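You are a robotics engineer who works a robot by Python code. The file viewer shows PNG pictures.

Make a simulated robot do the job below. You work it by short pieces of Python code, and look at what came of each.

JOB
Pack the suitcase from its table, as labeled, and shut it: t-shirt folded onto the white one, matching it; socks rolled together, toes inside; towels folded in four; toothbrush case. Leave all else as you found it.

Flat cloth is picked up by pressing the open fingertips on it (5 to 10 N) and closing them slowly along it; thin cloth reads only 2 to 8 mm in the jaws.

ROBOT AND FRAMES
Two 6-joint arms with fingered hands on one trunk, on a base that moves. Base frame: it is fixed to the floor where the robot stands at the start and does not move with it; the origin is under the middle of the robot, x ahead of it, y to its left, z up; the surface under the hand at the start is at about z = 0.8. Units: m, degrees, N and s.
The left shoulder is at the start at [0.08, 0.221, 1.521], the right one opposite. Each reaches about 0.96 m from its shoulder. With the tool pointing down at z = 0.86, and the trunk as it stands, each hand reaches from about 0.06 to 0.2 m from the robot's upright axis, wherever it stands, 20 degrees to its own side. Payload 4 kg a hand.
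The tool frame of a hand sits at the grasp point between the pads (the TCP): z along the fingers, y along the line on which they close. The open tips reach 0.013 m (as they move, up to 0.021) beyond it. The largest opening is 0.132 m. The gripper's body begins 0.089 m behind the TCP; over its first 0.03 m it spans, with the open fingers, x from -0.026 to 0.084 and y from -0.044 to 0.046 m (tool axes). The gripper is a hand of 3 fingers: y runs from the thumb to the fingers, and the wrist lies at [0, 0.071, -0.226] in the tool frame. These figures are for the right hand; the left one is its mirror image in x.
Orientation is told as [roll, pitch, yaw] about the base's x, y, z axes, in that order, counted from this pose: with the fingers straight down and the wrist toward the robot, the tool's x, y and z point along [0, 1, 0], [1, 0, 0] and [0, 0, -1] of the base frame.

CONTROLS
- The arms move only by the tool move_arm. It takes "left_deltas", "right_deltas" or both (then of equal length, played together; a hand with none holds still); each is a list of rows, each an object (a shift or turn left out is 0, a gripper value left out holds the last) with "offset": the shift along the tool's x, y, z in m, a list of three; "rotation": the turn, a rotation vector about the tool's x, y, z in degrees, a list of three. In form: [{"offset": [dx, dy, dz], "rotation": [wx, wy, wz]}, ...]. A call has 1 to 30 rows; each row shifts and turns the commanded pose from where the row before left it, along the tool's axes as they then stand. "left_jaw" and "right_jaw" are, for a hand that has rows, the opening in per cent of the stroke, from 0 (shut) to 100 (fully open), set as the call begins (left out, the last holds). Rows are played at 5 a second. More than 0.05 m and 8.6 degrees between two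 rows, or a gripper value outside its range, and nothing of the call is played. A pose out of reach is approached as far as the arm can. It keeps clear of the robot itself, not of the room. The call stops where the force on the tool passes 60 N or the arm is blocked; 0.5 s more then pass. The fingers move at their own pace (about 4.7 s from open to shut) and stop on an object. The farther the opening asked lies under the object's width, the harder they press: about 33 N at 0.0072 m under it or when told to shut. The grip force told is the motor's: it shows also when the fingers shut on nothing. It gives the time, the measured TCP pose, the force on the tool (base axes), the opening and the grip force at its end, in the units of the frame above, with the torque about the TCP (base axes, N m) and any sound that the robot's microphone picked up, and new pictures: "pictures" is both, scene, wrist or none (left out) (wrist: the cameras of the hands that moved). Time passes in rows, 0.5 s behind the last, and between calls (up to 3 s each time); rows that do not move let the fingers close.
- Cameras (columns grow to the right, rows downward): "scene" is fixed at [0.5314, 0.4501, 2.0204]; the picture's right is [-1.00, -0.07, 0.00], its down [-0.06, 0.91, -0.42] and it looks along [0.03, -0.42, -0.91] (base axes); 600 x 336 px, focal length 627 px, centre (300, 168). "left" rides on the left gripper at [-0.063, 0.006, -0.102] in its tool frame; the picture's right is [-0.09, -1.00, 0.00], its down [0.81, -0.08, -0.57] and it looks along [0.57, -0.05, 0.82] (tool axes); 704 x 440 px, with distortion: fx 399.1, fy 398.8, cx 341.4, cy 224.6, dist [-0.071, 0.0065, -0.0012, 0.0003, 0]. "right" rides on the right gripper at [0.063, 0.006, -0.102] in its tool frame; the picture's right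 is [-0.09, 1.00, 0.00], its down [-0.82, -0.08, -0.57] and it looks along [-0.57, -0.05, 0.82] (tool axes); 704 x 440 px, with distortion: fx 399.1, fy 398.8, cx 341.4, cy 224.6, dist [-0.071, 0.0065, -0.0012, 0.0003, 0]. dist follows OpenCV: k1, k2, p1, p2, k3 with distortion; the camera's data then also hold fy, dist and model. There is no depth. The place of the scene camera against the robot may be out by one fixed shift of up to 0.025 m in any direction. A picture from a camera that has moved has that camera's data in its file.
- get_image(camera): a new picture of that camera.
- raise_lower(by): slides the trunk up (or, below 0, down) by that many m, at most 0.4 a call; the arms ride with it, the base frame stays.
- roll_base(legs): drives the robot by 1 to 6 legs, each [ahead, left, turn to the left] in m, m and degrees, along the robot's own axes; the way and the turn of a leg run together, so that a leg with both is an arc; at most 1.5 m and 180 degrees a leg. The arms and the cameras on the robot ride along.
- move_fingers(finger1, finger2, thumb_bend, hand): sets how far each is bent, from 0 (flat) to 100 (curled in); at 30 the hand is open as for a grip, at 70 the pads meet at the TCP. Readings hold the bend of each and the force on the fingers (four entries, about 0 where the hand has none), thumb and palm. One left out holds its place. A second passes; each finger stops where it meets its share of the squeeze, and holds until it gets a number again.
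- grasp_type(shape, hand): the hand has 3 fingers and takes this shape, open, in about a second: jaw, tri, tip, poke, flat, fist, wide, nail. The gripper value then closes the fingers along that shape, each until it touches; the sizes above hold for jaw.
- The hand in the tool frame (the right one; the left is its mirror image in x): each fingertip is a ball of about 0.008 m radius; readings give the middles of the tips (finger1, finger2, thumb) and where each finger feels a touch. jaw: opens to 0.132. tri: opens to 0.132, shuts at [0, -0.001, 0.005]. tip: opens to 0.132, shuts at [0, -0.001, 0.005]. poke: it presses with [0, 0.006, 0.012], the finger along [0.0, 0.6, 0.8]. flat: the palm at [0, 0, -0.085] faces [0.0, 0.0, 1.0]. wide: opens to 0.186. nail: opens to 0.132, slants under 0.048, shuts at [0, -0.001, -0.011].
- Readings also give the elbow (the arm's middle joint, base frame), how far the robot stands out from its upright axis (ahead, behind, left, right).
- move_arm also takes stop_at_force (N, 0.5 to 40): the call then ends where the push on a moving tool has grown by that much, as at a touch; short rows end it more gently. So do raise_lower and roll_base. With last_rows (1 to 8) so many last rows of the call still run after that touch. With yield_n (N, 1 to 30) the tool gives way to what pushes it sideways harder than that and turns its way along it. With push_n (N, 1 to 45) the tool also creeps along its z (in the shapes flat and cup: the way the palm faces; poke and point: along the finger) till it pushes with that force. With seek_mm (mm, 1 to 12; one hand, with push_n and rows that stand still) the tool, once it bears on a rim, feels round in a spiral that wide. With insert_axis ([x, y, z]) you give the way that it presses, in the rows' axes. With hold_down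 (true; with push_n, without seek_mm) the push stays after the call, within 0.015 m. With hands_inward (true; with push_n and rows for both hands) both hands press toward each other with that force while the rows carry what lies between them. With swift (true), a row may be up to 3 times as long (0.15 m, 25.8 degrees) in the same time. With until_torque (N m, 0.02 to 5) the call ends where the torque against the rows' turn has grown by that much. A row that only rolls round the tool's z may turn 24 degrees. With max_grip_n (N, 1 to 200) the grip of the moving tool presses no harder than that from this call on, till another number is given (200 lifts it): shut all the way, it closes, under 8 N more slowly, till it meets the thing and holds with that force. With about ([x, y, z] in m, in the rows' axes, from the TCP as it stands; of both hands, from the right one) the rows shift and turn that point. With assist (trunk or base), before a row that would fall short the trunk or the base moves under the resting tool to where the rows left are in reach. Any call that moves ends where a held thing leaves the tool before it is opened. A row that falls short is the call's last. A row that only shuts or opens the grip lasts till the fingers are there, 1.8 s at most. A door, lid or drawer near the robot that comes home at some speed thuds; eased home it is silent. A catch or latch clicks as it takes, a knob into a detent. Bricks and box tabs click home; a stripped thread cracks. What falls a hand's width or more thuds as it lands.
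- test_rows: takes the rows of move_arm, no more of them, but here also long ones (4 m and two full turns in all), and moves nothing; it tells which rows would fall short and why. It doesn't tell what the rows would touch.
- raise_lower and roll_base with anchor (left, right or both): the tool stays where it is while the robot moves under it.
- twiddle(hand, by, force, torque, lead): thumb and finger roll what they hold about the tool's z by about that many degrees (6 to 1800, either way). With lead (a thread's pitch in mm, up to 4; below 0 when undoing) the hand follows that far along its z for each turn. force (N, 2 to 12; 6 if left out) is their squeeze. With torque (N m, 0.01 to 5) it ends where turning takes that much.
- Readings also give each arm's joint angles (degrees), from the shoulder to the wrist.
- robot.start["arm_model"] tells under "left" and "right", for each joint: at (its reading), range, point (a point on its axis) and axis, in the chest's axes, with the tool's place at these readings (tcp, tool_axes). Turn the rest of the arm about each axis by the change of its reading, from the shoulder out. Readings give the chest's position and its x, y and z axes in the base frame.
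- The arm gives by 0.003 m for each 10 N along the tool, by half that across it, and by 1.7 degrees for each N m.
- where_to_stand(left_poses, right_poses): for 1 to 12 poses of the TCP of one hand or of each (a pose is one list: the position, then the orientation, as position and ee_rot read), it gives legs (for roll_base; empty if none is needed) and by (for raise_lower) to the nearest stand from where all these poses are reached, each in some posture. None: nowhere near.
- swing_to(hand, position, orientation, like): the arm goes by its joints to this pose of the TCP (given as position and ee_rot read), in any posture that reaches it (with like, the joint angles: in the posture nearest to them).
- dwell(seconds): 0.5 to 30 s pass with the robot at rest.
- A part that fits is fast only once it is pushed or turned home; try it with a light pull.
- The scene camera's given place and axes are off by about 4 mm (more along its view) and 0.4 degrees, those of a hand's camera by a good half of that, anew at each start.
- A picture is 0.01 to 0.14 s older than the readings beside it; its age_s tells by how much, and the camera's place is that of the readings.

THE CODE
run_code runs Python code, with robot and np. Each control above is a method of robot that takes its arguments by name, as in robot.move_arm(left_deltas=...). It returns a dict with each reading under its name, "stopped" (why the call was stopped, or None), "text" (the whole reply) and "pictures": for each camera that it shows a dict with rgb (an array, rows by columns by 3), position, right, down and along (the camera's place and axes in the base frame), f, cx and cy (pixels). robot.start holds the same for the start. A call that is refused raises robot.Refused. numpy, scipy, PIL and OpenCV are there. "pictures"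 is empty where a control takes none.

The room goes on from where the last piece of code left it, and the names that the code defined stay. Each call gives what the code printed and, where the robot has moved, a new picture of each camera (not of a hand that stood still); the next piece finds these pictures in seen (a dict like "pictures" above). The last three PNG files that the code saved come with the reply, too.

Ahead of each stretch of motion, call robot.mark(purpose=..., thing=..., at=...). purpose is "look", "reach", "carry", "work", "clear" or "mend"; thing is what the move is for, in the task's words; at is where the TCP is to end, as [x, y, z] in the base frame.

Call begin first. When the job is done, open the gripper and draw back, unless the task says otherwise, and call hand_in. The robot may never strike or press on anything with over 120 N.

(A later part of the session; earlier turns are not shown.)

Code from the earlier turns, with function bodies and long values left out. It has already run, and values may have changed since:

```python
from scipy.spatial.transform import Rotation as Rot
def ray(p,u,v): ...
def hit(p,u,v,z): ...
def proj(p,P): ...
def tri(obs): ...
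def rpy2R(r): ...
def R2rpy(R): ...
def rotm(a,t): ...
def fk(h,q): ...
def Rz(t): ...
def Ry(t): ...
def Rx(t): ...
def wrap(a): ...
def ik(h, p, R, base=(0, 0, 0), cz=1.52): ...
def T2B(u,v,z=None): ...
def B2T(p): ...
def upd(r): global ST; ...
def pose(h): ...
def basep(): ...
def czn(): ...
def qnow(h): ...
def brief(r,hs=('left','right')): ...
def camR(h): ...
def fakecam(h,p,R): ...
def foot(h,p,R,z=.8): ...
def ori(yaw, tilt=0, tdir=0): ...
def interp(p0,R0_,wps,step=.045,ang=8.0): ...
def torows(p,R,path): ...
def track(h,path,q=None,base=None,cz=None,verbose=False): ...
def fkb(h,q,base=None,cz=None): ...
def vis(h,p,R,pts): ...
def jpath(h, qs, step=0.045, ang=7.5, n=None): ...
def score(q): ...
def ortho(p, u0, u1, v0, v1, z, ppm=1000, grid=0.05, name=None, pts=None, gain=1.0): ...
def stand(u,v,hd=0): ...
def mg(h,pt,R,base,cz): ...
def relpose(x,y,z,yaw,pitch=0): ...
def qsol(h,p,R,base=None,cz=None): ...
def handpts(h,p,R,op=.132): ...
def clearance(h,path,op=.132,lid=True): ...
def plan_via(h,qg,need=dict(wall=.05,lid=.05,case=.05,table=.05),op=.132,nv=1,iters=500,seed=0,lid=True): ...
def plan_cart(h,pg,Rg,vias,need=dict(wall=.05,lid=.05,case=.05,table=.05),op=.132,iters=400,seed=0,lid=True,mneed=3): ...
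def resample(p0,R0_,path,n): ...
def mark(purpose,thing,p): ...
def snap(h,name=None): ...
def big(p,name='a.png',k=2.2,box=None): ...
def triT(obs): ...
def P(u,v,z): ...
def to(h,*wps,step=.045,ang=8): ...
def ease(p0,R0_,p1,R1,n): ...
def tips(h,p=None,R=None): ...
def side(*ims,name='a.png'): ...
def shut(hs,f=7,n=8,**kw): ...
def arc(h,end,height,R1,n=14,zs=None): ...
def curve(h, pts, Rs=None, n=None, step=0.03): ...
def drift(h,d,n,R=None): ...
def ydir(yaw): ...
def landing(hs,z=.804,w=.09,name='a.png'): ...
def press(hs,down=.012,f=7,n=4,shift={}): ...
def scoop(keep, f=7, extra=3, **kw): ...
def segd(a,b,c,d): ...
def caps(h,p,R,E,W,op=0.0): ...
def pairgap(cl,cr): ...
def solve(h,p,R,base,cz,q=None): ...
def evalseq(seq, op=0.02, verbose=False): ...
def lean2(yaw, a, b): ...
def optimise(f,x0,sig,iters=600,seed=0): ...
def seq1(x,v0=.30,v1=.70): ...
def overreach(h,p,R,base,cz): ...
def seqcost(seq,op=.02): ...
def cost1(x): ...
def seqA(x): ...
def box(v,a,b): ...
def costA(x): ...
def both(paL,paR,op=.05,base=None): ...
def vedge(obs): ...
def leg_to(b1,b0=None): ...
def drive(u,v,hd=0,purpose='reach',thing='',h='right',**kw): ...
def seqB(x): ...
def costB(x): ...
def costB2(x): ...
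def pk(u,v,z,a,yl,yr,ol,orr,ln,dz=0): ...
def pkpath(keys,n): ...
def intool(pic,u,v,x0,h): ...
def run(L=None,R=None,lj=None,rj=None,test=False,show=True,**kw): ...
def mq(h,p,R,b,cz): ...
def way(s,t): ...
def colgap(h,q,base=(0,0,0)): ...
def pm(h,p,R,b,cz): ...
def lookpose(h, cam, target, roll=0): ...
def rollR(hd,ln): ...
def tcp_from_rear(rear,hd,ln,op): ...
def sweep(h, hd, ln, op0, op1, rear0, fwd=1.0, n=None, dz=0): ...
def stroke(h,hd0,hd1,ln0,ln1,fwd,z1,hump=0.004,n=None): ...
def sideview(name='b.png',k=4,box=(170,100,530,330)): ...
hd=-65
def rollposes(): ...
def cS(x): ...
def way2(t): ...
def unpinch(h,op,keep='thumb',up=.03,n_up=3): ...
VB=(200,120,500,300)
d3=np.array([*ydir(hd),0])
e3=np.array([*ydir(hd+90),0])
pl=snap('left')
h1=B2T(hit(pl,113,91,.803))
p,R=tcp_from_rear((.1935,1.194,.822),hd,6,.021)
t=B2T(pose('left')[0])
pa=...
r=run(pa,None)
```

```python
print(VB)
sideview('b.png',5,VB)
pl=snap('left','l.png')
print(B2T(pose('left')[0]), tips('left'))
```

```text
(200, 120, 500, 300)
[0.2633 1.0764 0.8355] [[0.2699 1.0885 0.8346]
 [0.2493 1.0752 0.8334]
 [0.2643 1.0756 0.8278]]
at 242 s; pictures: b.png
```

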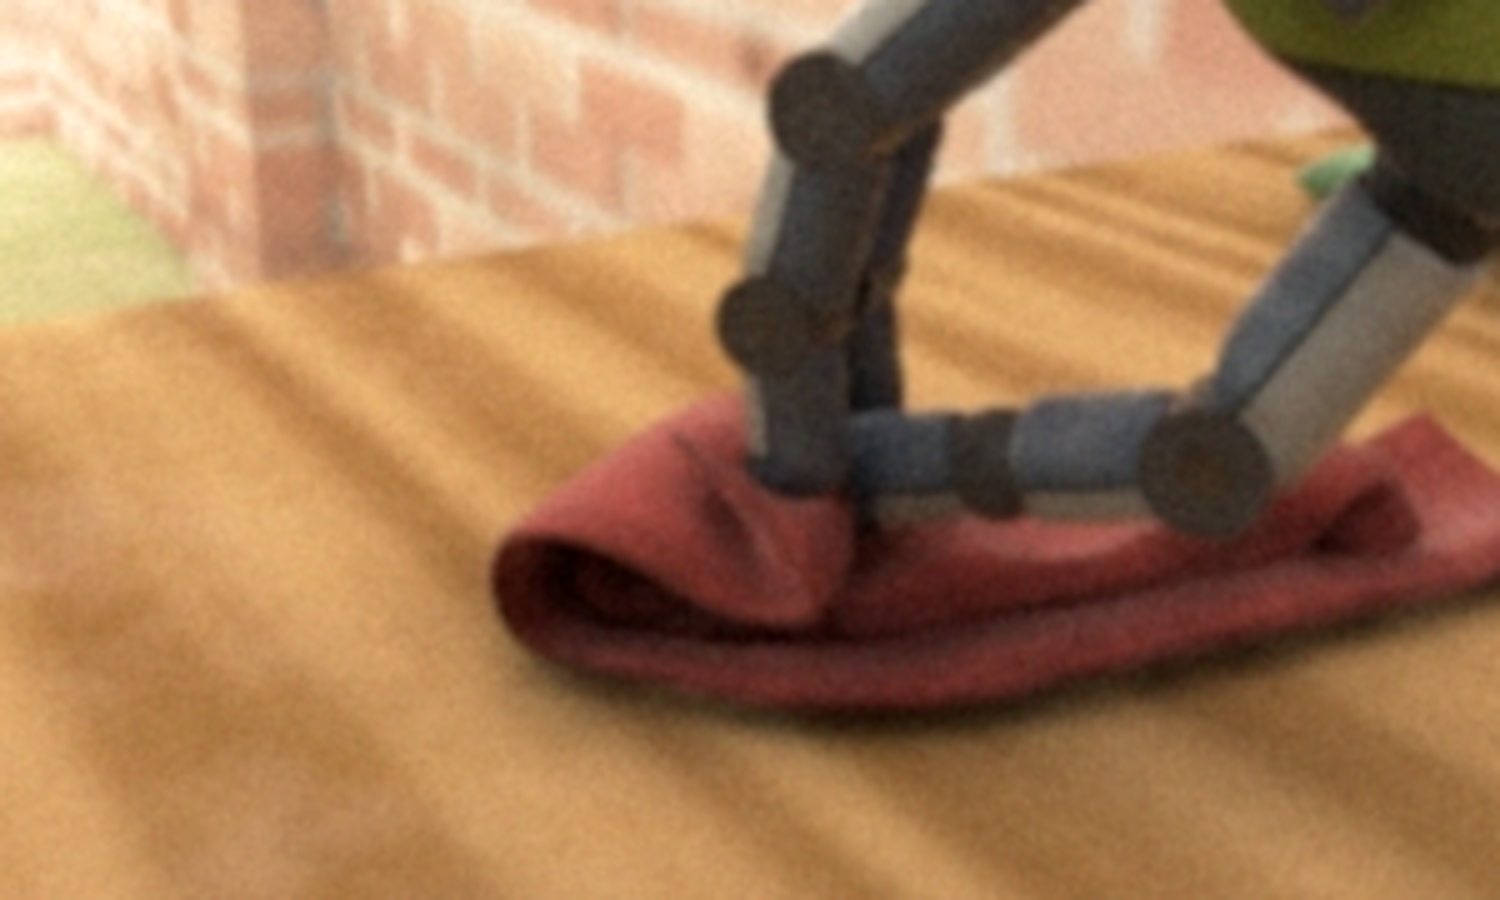

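```python
big(pl,'a.png',2.0)
print(d3,e3,hd)
```

```text
[ 0.4226 -0.9063  0.    ] [0.9063 0.4226 0.    ] -65
at 242 s; pictures: a.png
```

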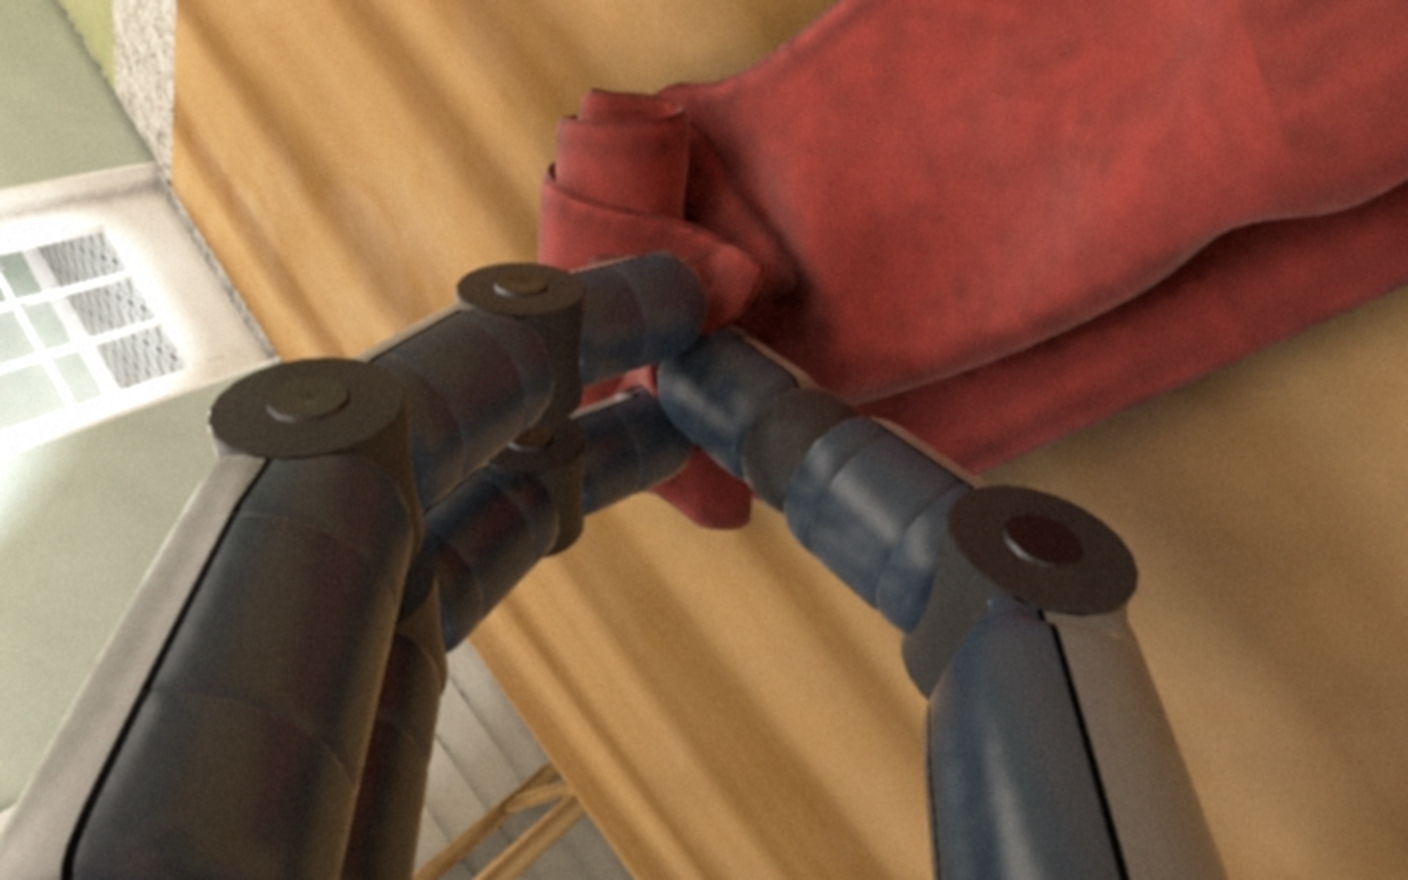

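```python
pr=snap('right')
a=ortho(pl,0.17,0.45,0.97,1.20,0.812,ppm=3000,grid=0.02)
b=ortho(pr,0.17,0.45,0.97,1.20,0.806,ppm=3000,grid=0.02)
side(a,b,name='a.png')
```

```text
at 242 s; pictures: a.png
```

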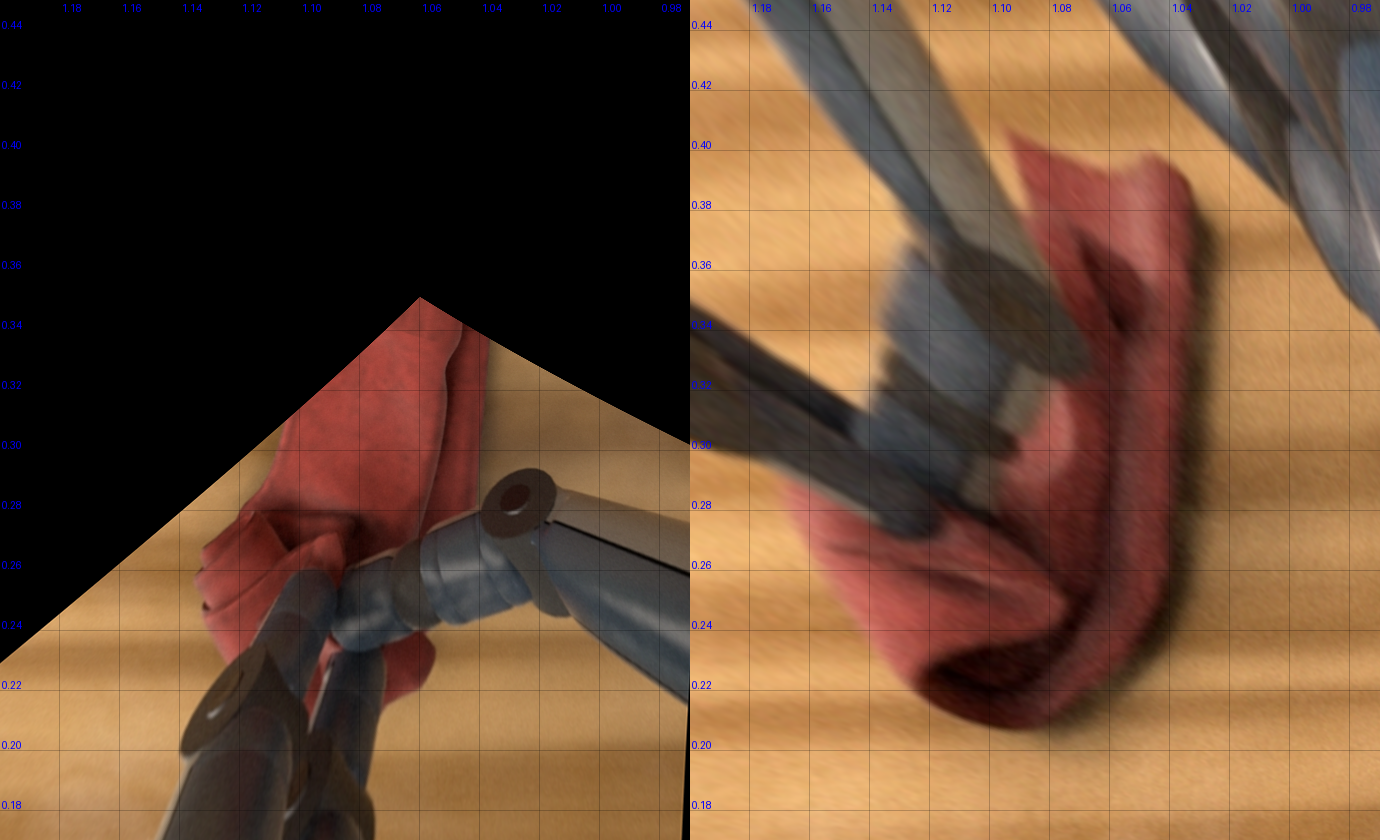

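```python
p0,R0_=pose('left')
e1=T2B(0.286,1.072,0.834);R1=rollR(-35,-8)
pa=ease(p0,R0_,e1,R1,6)
print(track('left',pa))
mark('work','socks',e1)
r=run(L=pa)
sideview('b.png',4,VB);pl=snap('left');big(pl,'a.png',1.6)
print(tips('left'))
```

```text
{'margin': np.float64(29.3), 'jump': np.float64(6.0), 'umax': np.float64(0.372), 'q': array([-16.,  -2.,  92.,  24., -68., 131.])}
t 244.2 stopped None base [-0.3358, 0.7335, 43.0] cz 1.4801
  left T [0.286  1.0725 0.8339] rpy [0.1, -7.9, 162.8] F [-0.8, -0.1, -0.5] open 0.0 grip 20.1 q [-15.8, -1.4, 0.0, 91.6, 23.8, -68.0, 130.8]
[[0.289  1.0854 0.8297]
 [0.2752 1.0651 0.8286]
 [0.2904 1.0699 0.828 ]]
at 245 s; pictures: scene, left, b.png, a.png
```

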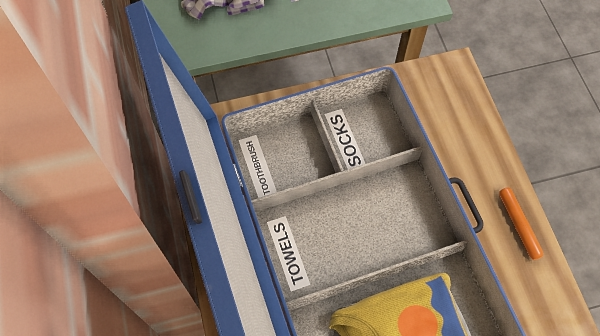

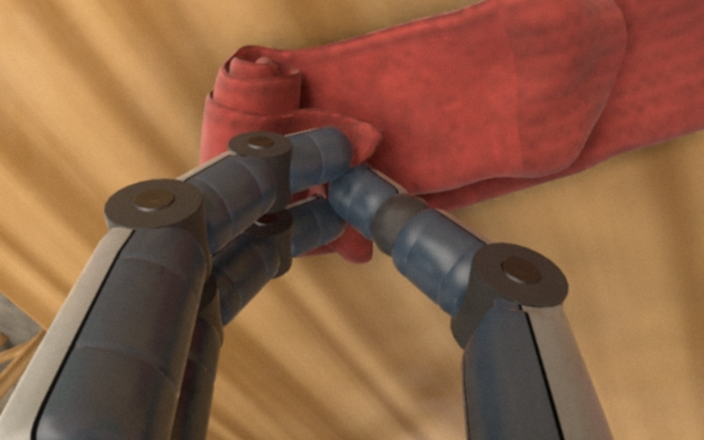

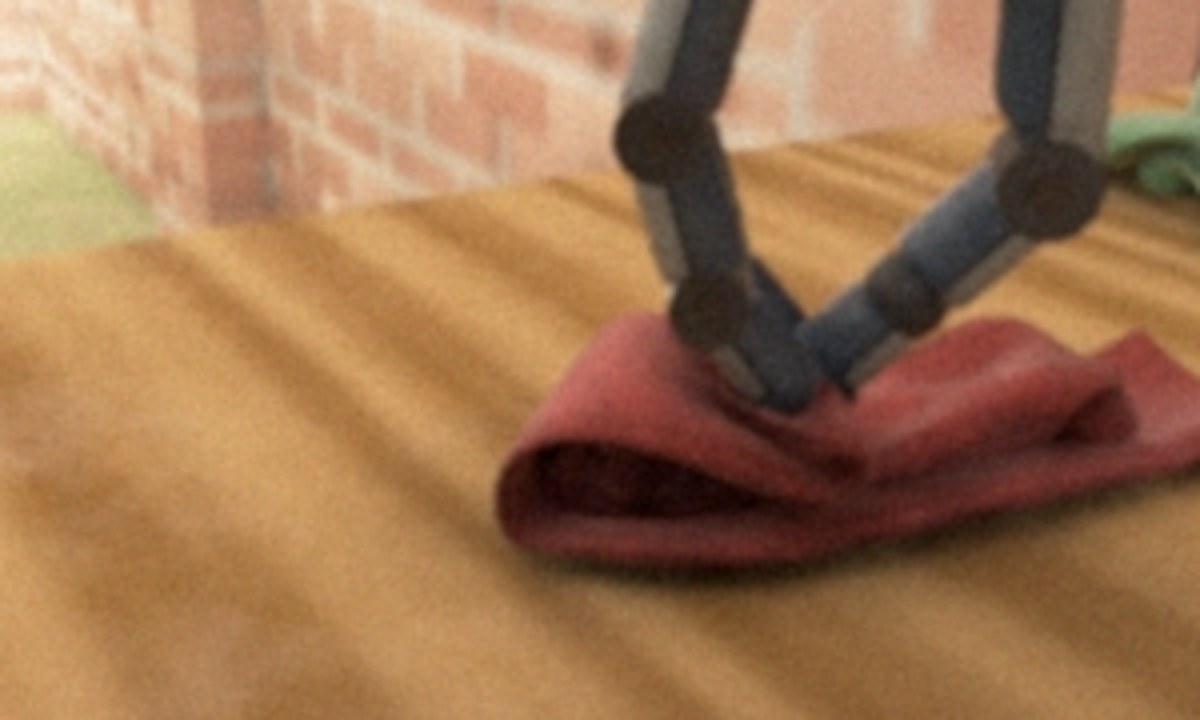

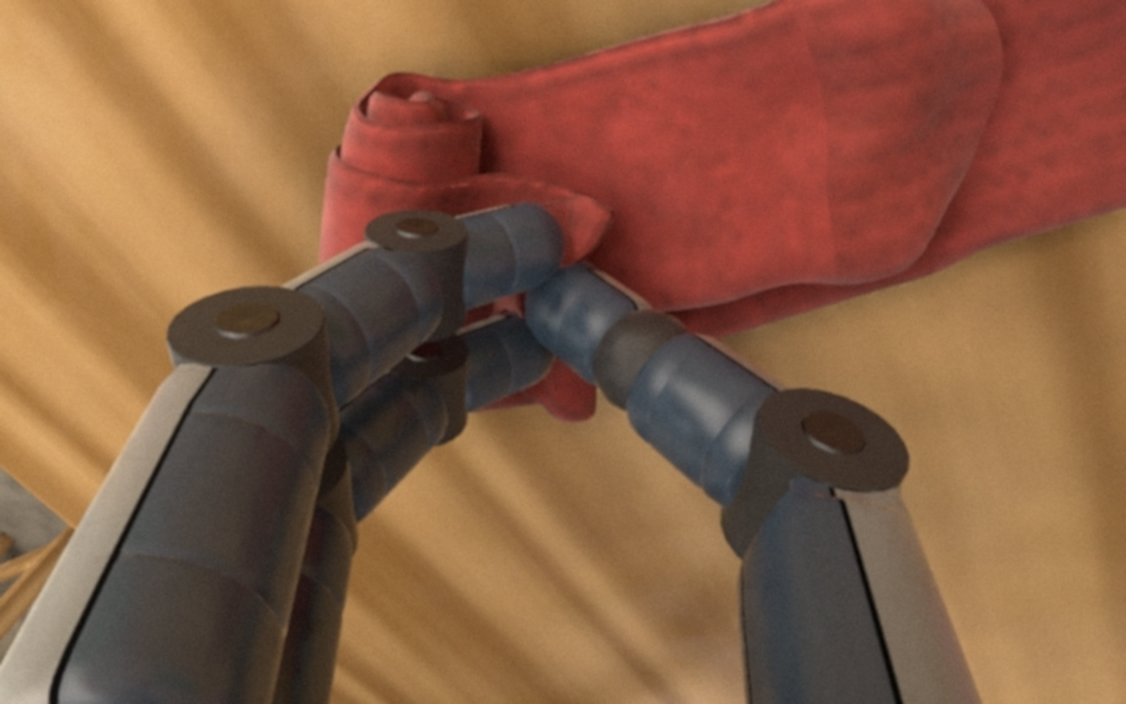

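```python
p0,R0_=pose('left')
pT=B2T(p0);dd=np.array([*ydir(-25),0])
e1=T2B(*(pT+dd*0.028+[0,0,0.001]));R1=rollR(-30,0)
pa=[(p0+(e1-p0)*i/6,(Rot.from_matrix(R0_)*Rot.from_rotvec(Rot.from_matrix(R0_.T@R1).as_rotvec()*i/6)).as_matrix()) for i in range(1,7)]
mark('work','socks',e1)
r=run(L=pa,lj=0.03/0.132*100)
sideview('b.png',4,VB);pl=snap('left');big(pl,'a.png',1.6)
print(tips('left'))
```

```text
t 246.3 stopped None base [-0.3358, 0.7335, 43.0] cz 1.4801
  left T [0.3122 1.0606 0.8351] rpy [0.1, 0.2, 168.4] F [-1.0, 0.6, 0.0] open 0.0316 grip 0.1 q [-15.6, -1.9, 0.0, 91.0, 28.4, -59.2, 132.6]
[[0.2981 1.0822 0.8299]
 [0.286  1.0618 0.8304]
 [0.3339 1.0479 0.8308]]
at 247 s; pictures: scene, left, b.png, a.png
```

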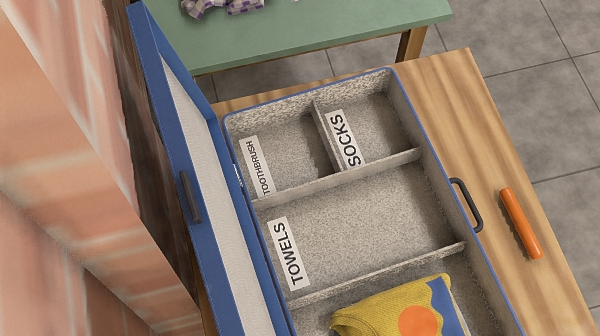

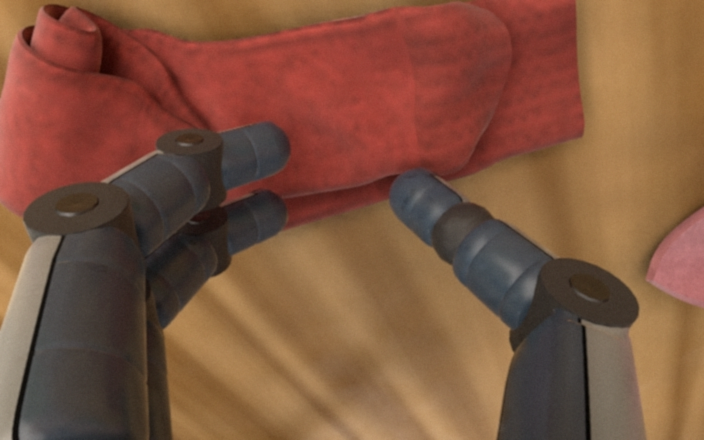

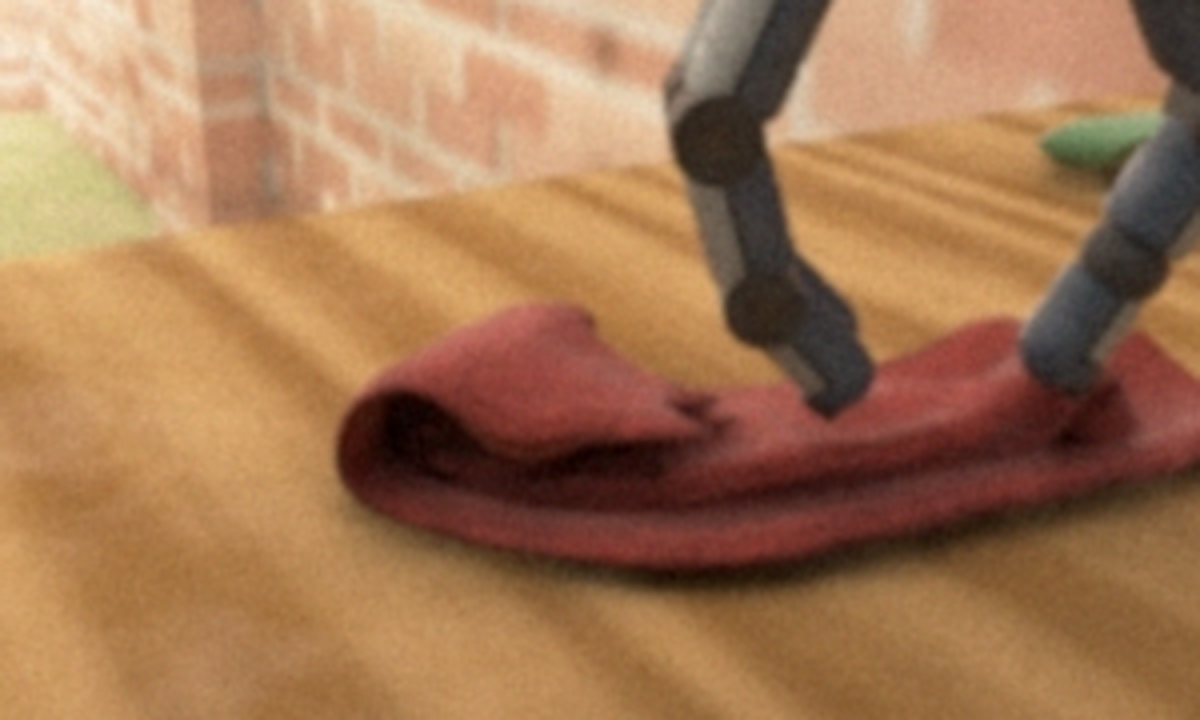

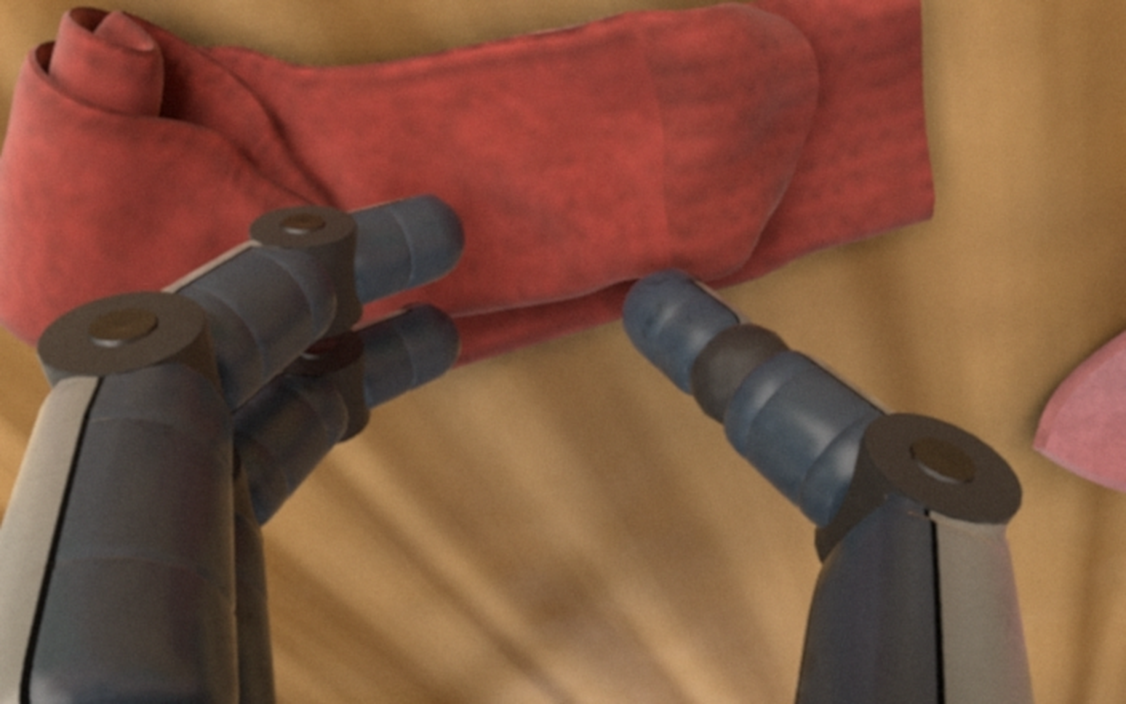

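```python
pr=snap('right');pl=snap('left')
a=ortho(pl,0.17,0.42,0.99,1.20,0.822,ppm=3300,grid=0.02)
b=ortho(pr,0.17,0.42,0.99,1.20,0.812,ppm=3300,grid=0.02)
side(a,b,name='a.png')
print(B2T(np.array(pl['position'])),B2T(np.array(pr['position'])))
big(pl,'c.png',4,(0,0,352,260))
```

```text
[0.3382 1.1182 0.937 ] [0.0997 0.8389 0.9493]
at 247 s; pictures: a.png, c.png
```

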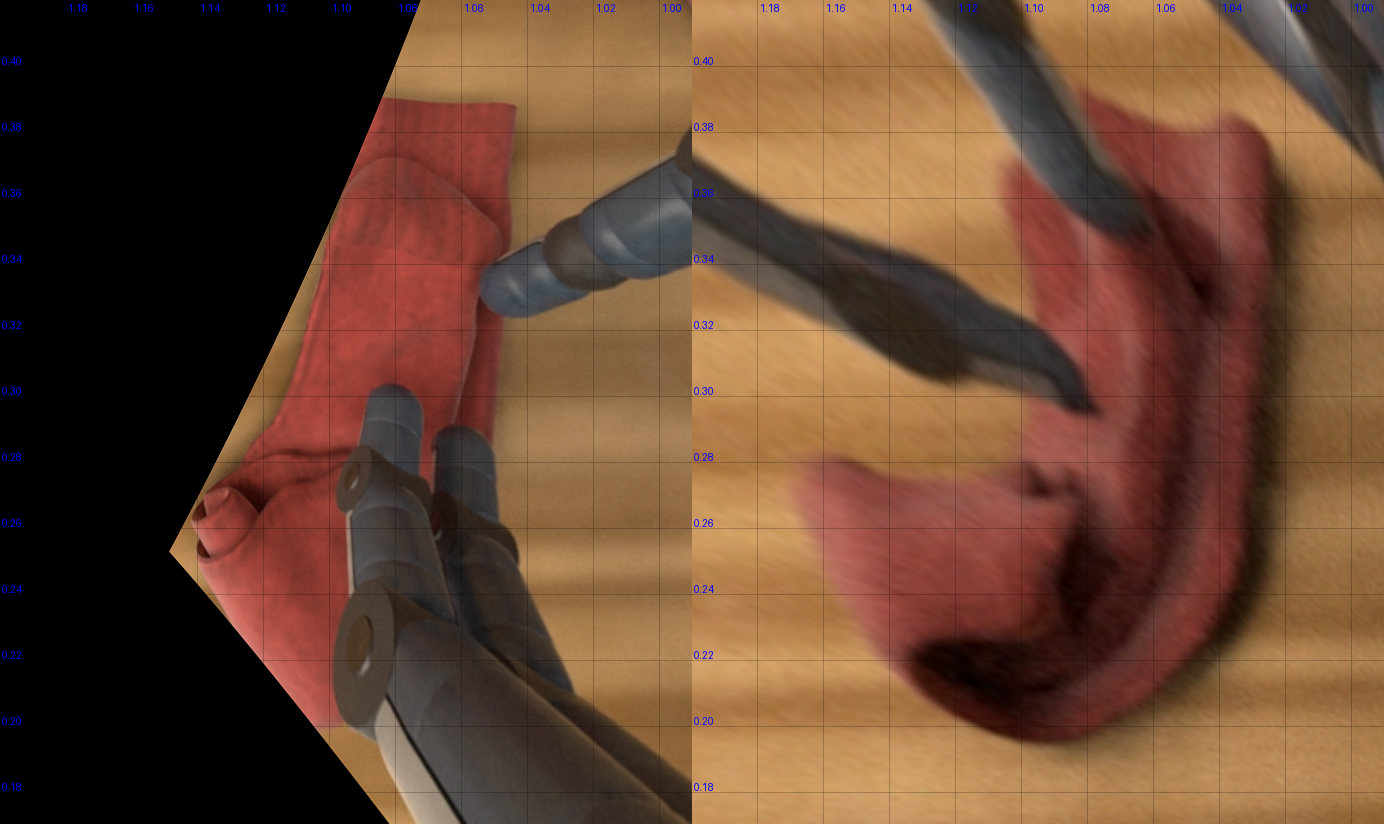

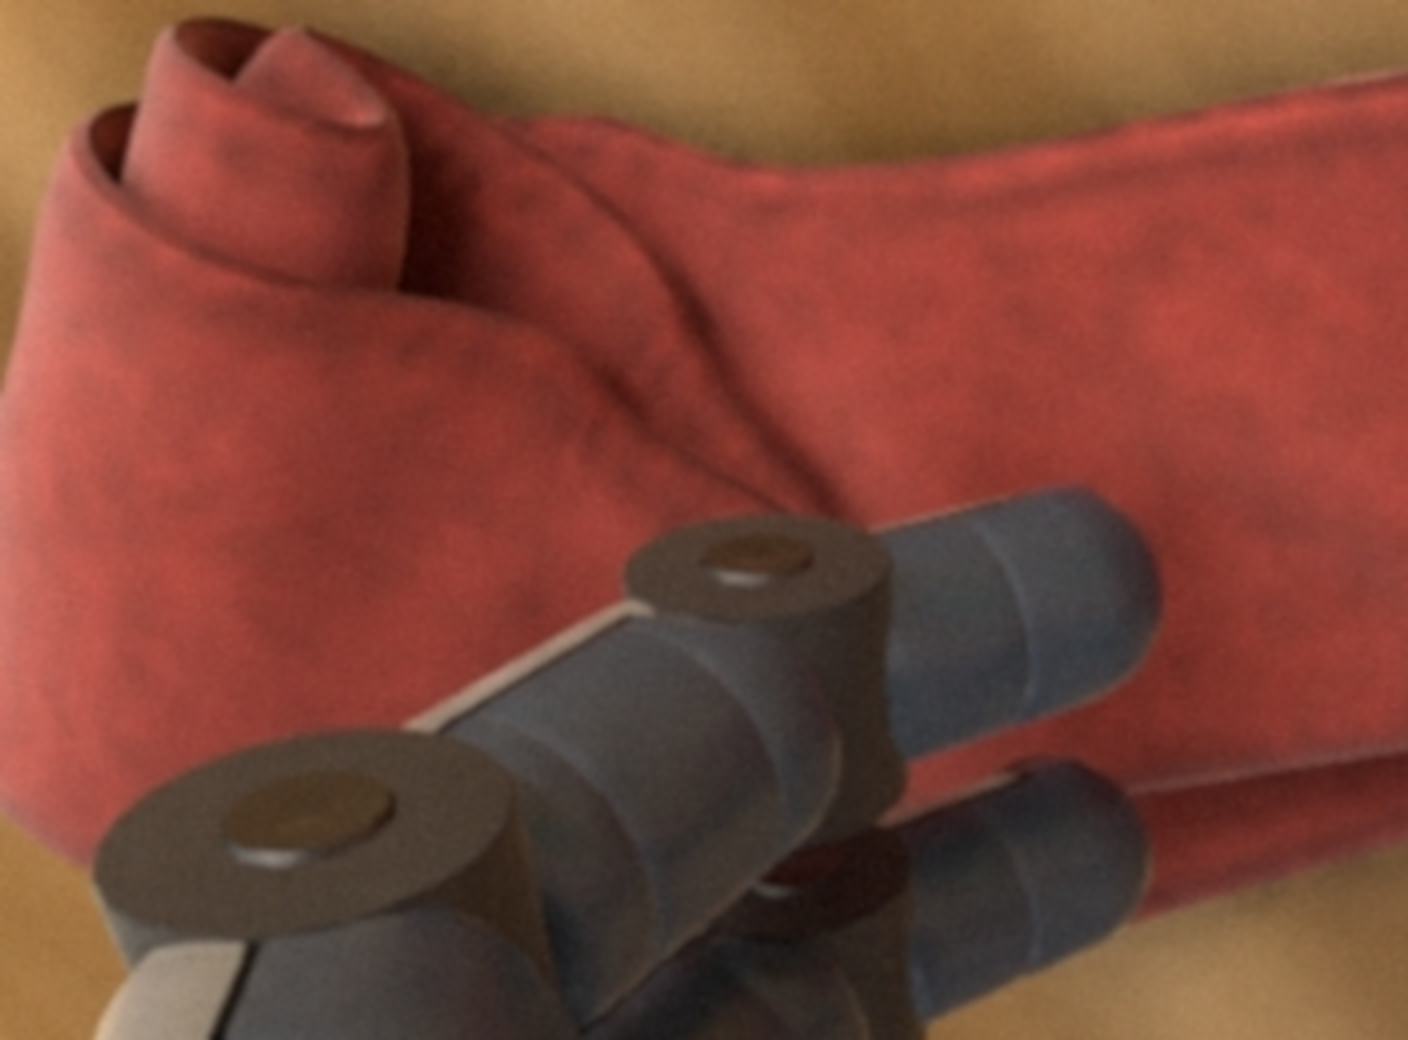

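```python
def by_tips(rear,th,hd):
    # pose from the middle of the two rear tips and the thumb tip (table frame); both lie in the vertical plane of hd
    rear=np.array(rear,float);th=np.array(th,float);d=th-rear
    ln=np.degrees(np.arctan2(d[2],d[:2]@ydir(hd)));R=rollR(hd,ln)
    return T2B(*((rear+th)/2))-R@np.array([0,0,.005]),R
hd=-50;dd=np.array([*ydir(hd),0]);S=np.array([0.226,1.122,0])
rear0=S-0.014*dd+[0,0,0.8088];th0=S+0.040*dd+[0,0,0.8165]
pG,RG=by_tips(rear0,th0,hd);op=np.linalg.norm(th0-rear0)-0.016
p0,R0_=pose('left')
pa=curve('left',[p0+[0,0,0.024]+(pG-p0)*0.15,pG*0.85+p0*0.15+[0,0,0.042],pG+[0,0,0.02],pG],None,n=12)
RR=[ (Rot.from_matrix(R0_)*Rot.from_rotvec(Rot.from_matrix(R0_.T@RG).as_rotvec()*min(1,i/8))).as_matrix() for i in range(1,13)]
pa=[(p,R) for (p,_),R in zip(pa,RR)]
for p,R in pa: print(B2T(p))
print(op,track('left',pa))
```

```text
[0.2718 1.0621 0.8366]
[0.2318 1.0648 0.8384]
[0.1919 1.0688 0.8404]
[0.1523 1.0737 0.8427]
[0.1129 1.0795 0.8451]
[0.0737 1.0859 0.8477]
[0.0346 1.0928 0.8504]
[-0.0044  1.1002  0.8532]
[-0.0432  1.1077  0.8561]
[-0.0846  1.1182  0.8601]
[-0.1172  1.1277  0.8586]
[-0.1253  1.13    0.8176]
0.03854621893403798 {'margin': np.float64(-16.2), 'jump': np.float64(15.3), 'umax': np.float64(0.352), 'q': array([  90.,  -27.,  107.,   14., -126.,   19.])}
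at 247 s; pictures: none, as the robot has not moved
```

```python
a0=B2T(p0);aG=B2T(pG)
from scipy.interpolate import CubicSpline
def spl(h,pts,R1,n,nR=None,R0=None):
    # smooth path through table-frame points, turning to R1 over the first nR rows
    p0,R0_=pose(h);R0_=R0_ if R0 is None else R0
    Q=np.array([B2T(p0)]+[np.array(q,float) for q in pts]);s=np.r_[0,np.cumsum(np.linalg.norm(np.diff(Q,axis=0),axis=1)**.5)]
    cs=CubicSpline(s/s[-1],Q,bc_type='natural');rv=Rot.from_matrix(R0_.T@R1).as_rotvec();nR=nR or n
    return [(T2B(*cs(i/n)),(Rot.from_matrix(R0_)*Rot.from_rotvec(rv*min(1,i/nR))).as_matrix()) for i in range(1,n+1)]
pa=spl('left',[a0*0.8+aG*0.2+[0,0,0.024],a0*0.2+aG*0.8+[0,0,0.036],aG+[0,0,0.02],aG],RG,11,7)
for p,R in pa: print(B2T(p), tips('left',p,R)[:,2].round(3))
print(op,track('left',pa))
```

```text
[0.3077 1.0635 0.844 ] [0.838 0.839 0.84 ]
[0.3015 1.0676 0.8519] [0.846 0.846 0.849]
[0.2921 1.0739 0.8577] [0.851 0.852 0.855]
[0.2793 1.0824 0.8608] [0.854 0.854 0.858]
[0.2653 1.0917 0.861 ] [0.854 0.854 0.859]
[0.2525 1.1002 0.8583] [0.85  0.851 0.857]
[0.2427 1.1067 0.8526] [0.844 0.845 0.852]
[0.2365 1.1108 0.8448] [0.836 0.837 0.844]
[0.2336 1.1128 0.8359] [0.828 0.828 0.835]
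[0.2331 1.1131 0.8268] [0.818 0.819 0.826]
[0.2339 1.1126 0.8176] [0.809 0.81  0.817]
0.03854621893403798 {'margin': np.float64(34.3), 'jump': np.float64(5.4), 'umax': np.float64(0.388), 'q': array([  4.,  -8.,  92.,  48., -78.,  93.])}
at 247 s; pictures: none, as the robot has not moved
```

```python
mark('reach','socks',pG)
r=run(L=pa,lj=op/0.132*100)
sideview('b.png',4,VB);pl=snap('left');big(pl,'a.png',1.6)
print(tips('left'))
```

```text
t 249.3 stopped None base [-0.3358, 0.7335, 43.0] cz 1.4801
  left T [0.2332 1.1125 0.818 ] rpy [0.0, 7.8, 148.1] F [-0.7, 0.7, 0.8] open 0.0391 grip 0.1 q [3.7, -8.3, 0.0, 92.7, 48.0, -77.8, 93.3]
[[0.2253 1.1405 0.8092]
 [0.2078 1.1243 0.8093]
 [0.2513 1.0902 0.8176]]
at 249 s; pictures: scene, left, b.png, a.png
```

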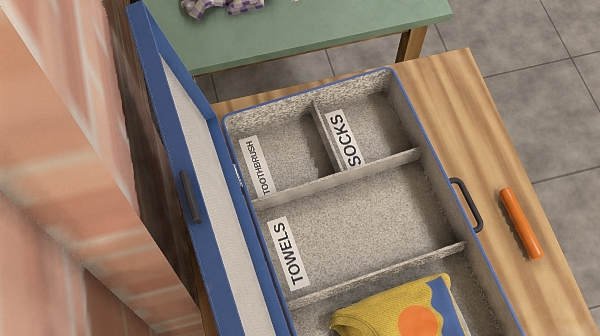

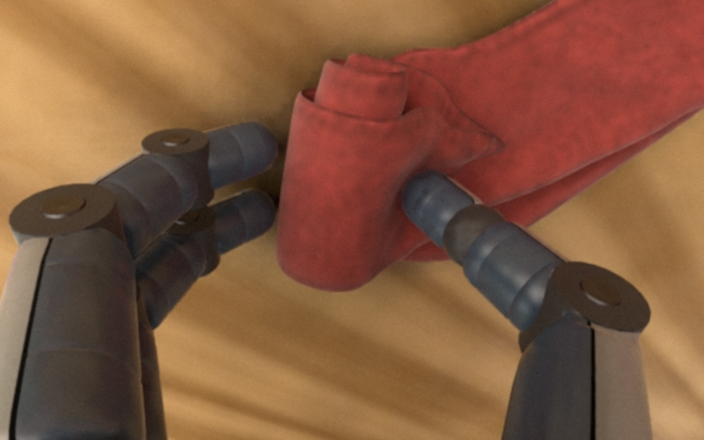

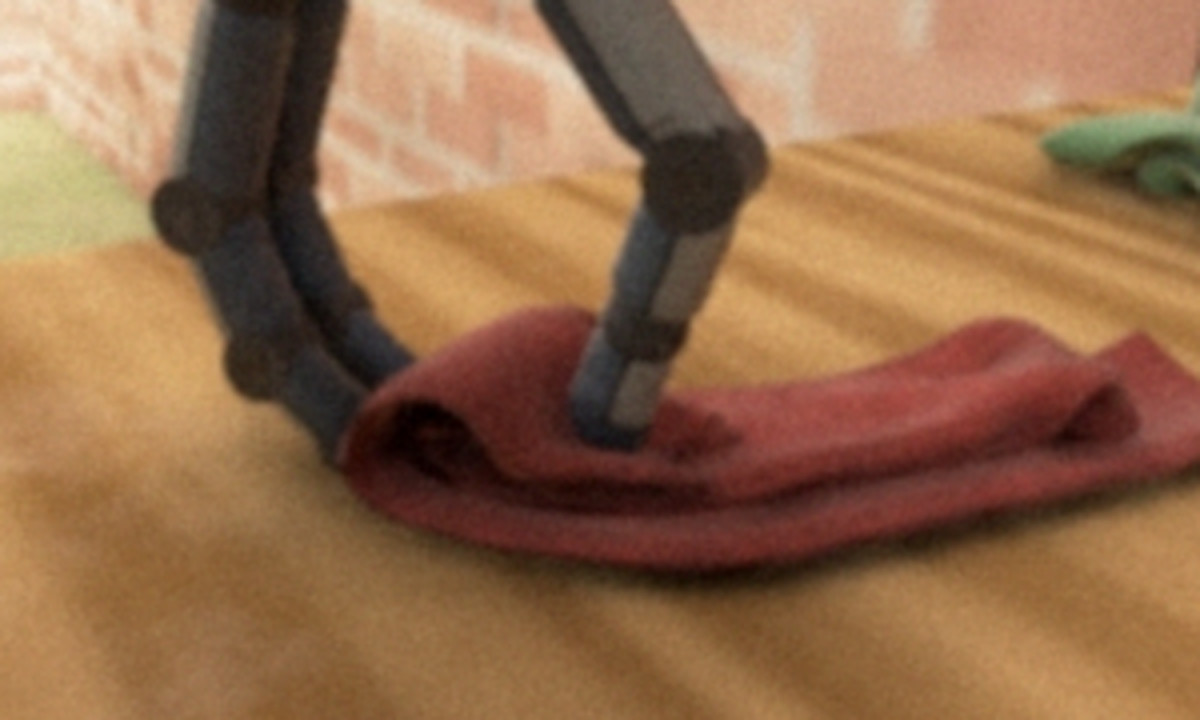

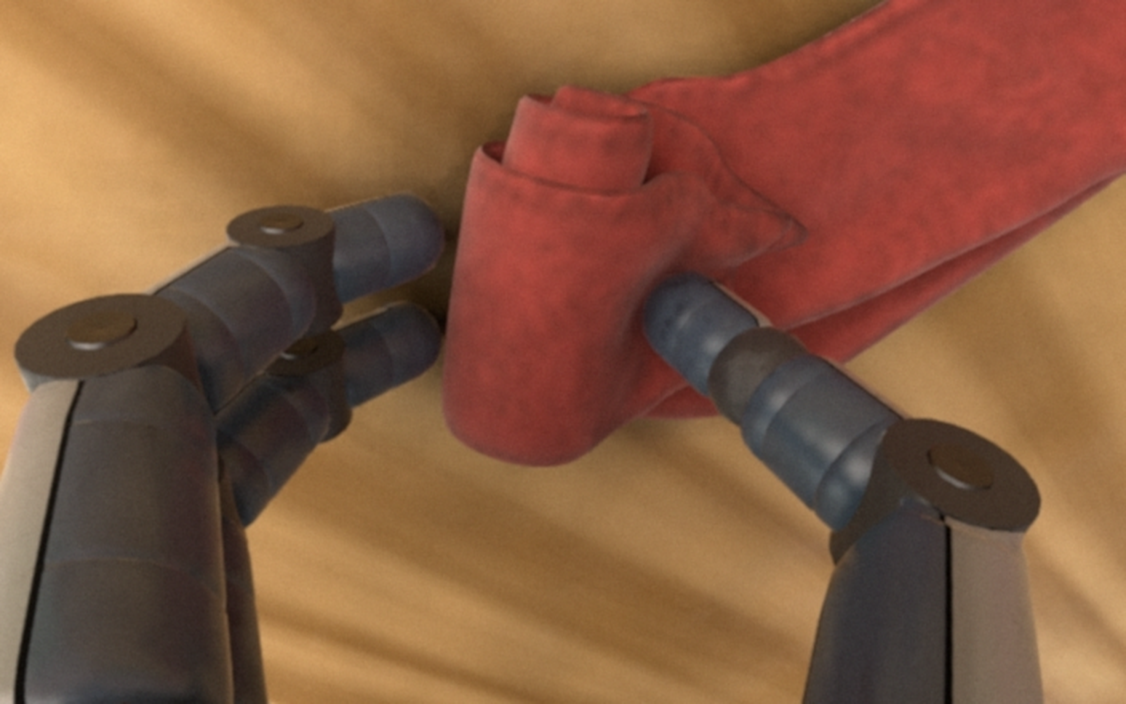

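```python
n=7;pa=[]
th1=th0+[0,0,-0.0015]-dd*0.002
rear1=th1-dd*0.016;rear1[2]=0.8092
for i in range(1,n+1):
    t=i/n;pa.append(by_tips(rear0+(rear1-rear0)*t,th0+(th1-th0)*t,hd))
pa+=[pa[-1]]*2
mark('work','socks',pa[-1][0])
r=run(L=pa,lj=0)
print(r['left_fingertips'])
sideview('b.png',4,VB);pl=snap('left');big(pl,'a.png',1.6)
print(tips('left'))
```

```text
t 251.8 stopped None base [-0.3358, 0.7335, 43.0] cz 1.4801
  left T [0.2443 1.1008 0.8173] rpy [-0.2, 20.1, 148.3] F [-1.0, 0.3, 2.1] open 0.0 grip 8.3 q [8.5, -7.9, 0.0, 87.6, 61.2, -79.1, 84.1]
[[-0.012, 0.0065, 0.0072], [0.0115, 0.0099, 0.0059], [-0.0003, -0.0141, 0.0057]]
[[0.2512 1.1113 0.8083]
 [0.2309 1.0989 0.8083]
 [0.2544 1.0893 0.8168]]
at 253 s; pictures: scene, left, b.png, a.png
```

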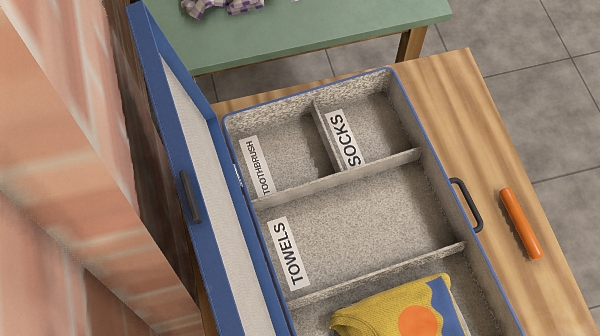

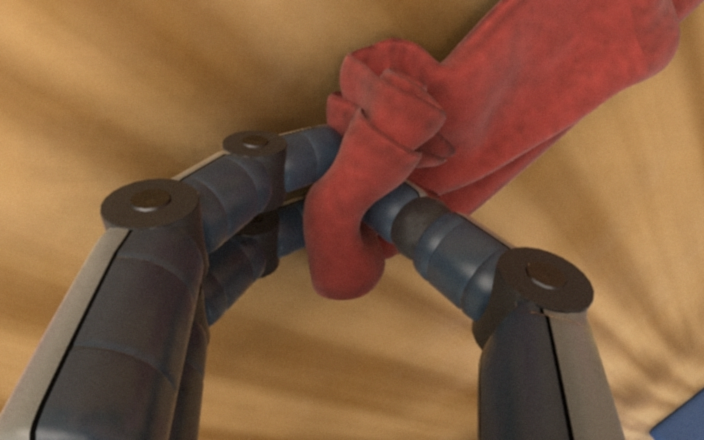

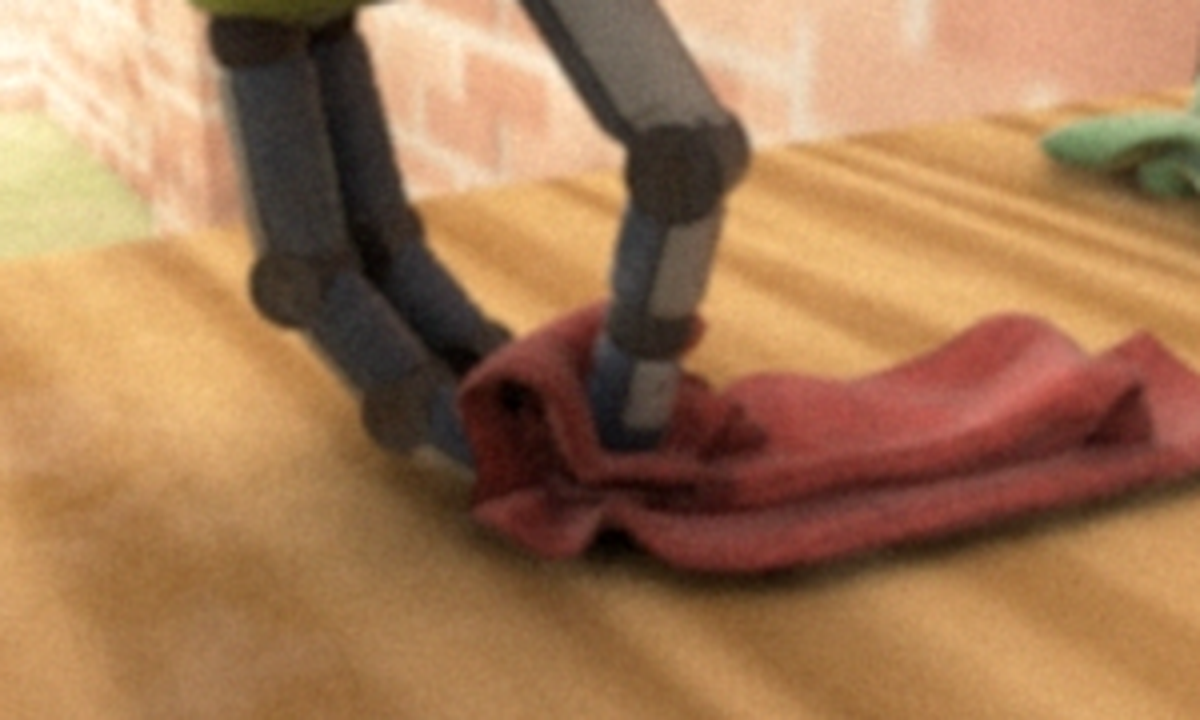

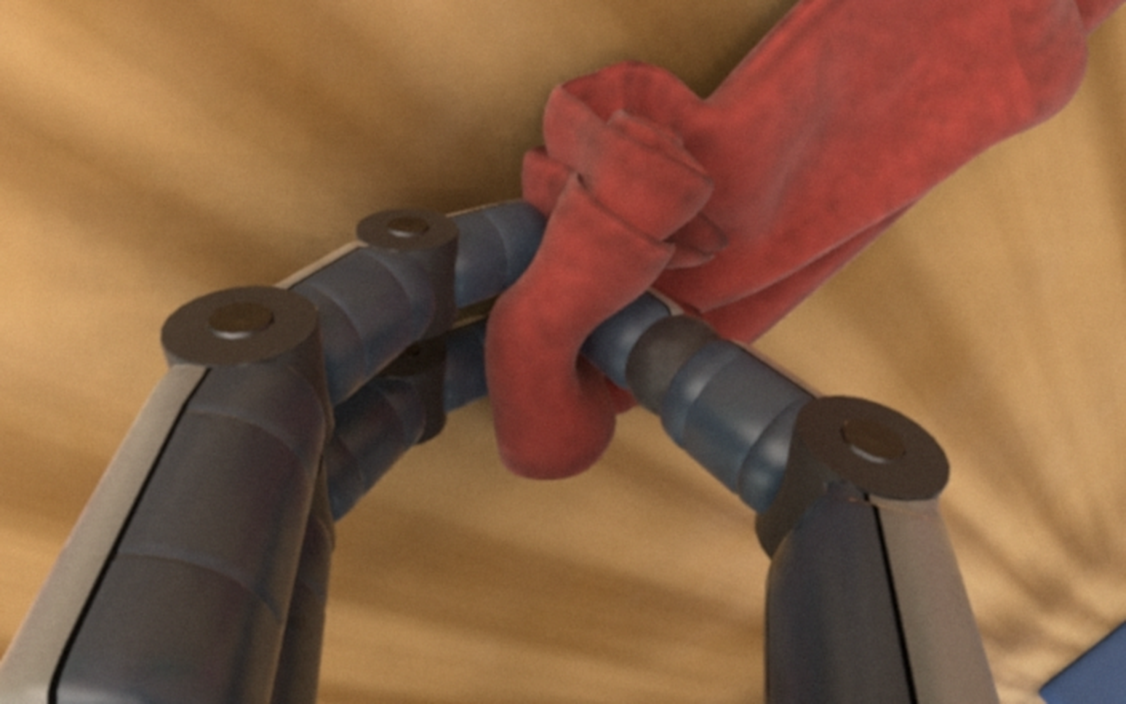

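```python
a0=B2T(pose('left')[0])
aE=np.array([0.302,1.075,0.840]);RE=rollR(-20,-40)
pa=spl('left',[a0+[0.004,-0.004,0.022],a0*0.6+aE*0.4+[0,0,0.040],a0*0.2+aE*0.8+[0,0,0.022],aE],RE,13,12)
for p,R in pa[::2]: print(B2T(p), tips('left',p,R)[:,2].round(3))
print(track('left',pa))
mark('work','socks',pa[-1][0])
r=run(L=pa)
print(r['left_fingertips'])
sideview('b.png',4,VB);pl=snap('left');big(pl,'a.png',1.6)
print(tips('left'))
```

```text
[0.245  1.0994 0.824 ] [0.815 0.816 0.822]
[0.2482 1.0968 0.839 ] [0.831 0.833 0.835]
[0.2565 1.0941 0.8565] [0.849 0.852 0.85 ]
[0.2693 1.0897 0.8669] [0.861 0.865 0.858]
[0.2839 1.0832 0.8628] [0.858 0.862 0.852]
[0.2951 1.078  0.852 ] [0.85  0.853 0.839]
[0.302 1.075 0.84 ] [0.839 0.842 0.827]
{'margin': np.float64(13.0), 'jump': np.float64(8.2), 'umax': np.float64(0.447), 'q': array([-24.,  20.,  62.,   0., -82., 159.])}
t 255.7 stopped None base [-0.3358, 0.7335, 43.0] cz 1.4801
  left T [0.3021 1.0744 0.8394] rpy [0.3, -40.2, 177.8] F [0.7, 0.7, 0.1] open 0.0006 grip 20.1 q [-24.2, 20.3, 0.0, 62.0, 0.1, -82.5, 158.9]
[[-0.012, 0.0065, 0.0072], [0.0114, 0.0097, 0.0058], [0.0005, -0.0091, 0.0029]]
[[0.2972 1.089  0.838 ]
 [0.2877 1.0676 0.8413]
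 [0.3067 1.0721 0.8313]]
at 256 s; pictures: scene, left, b.png, a.png
```

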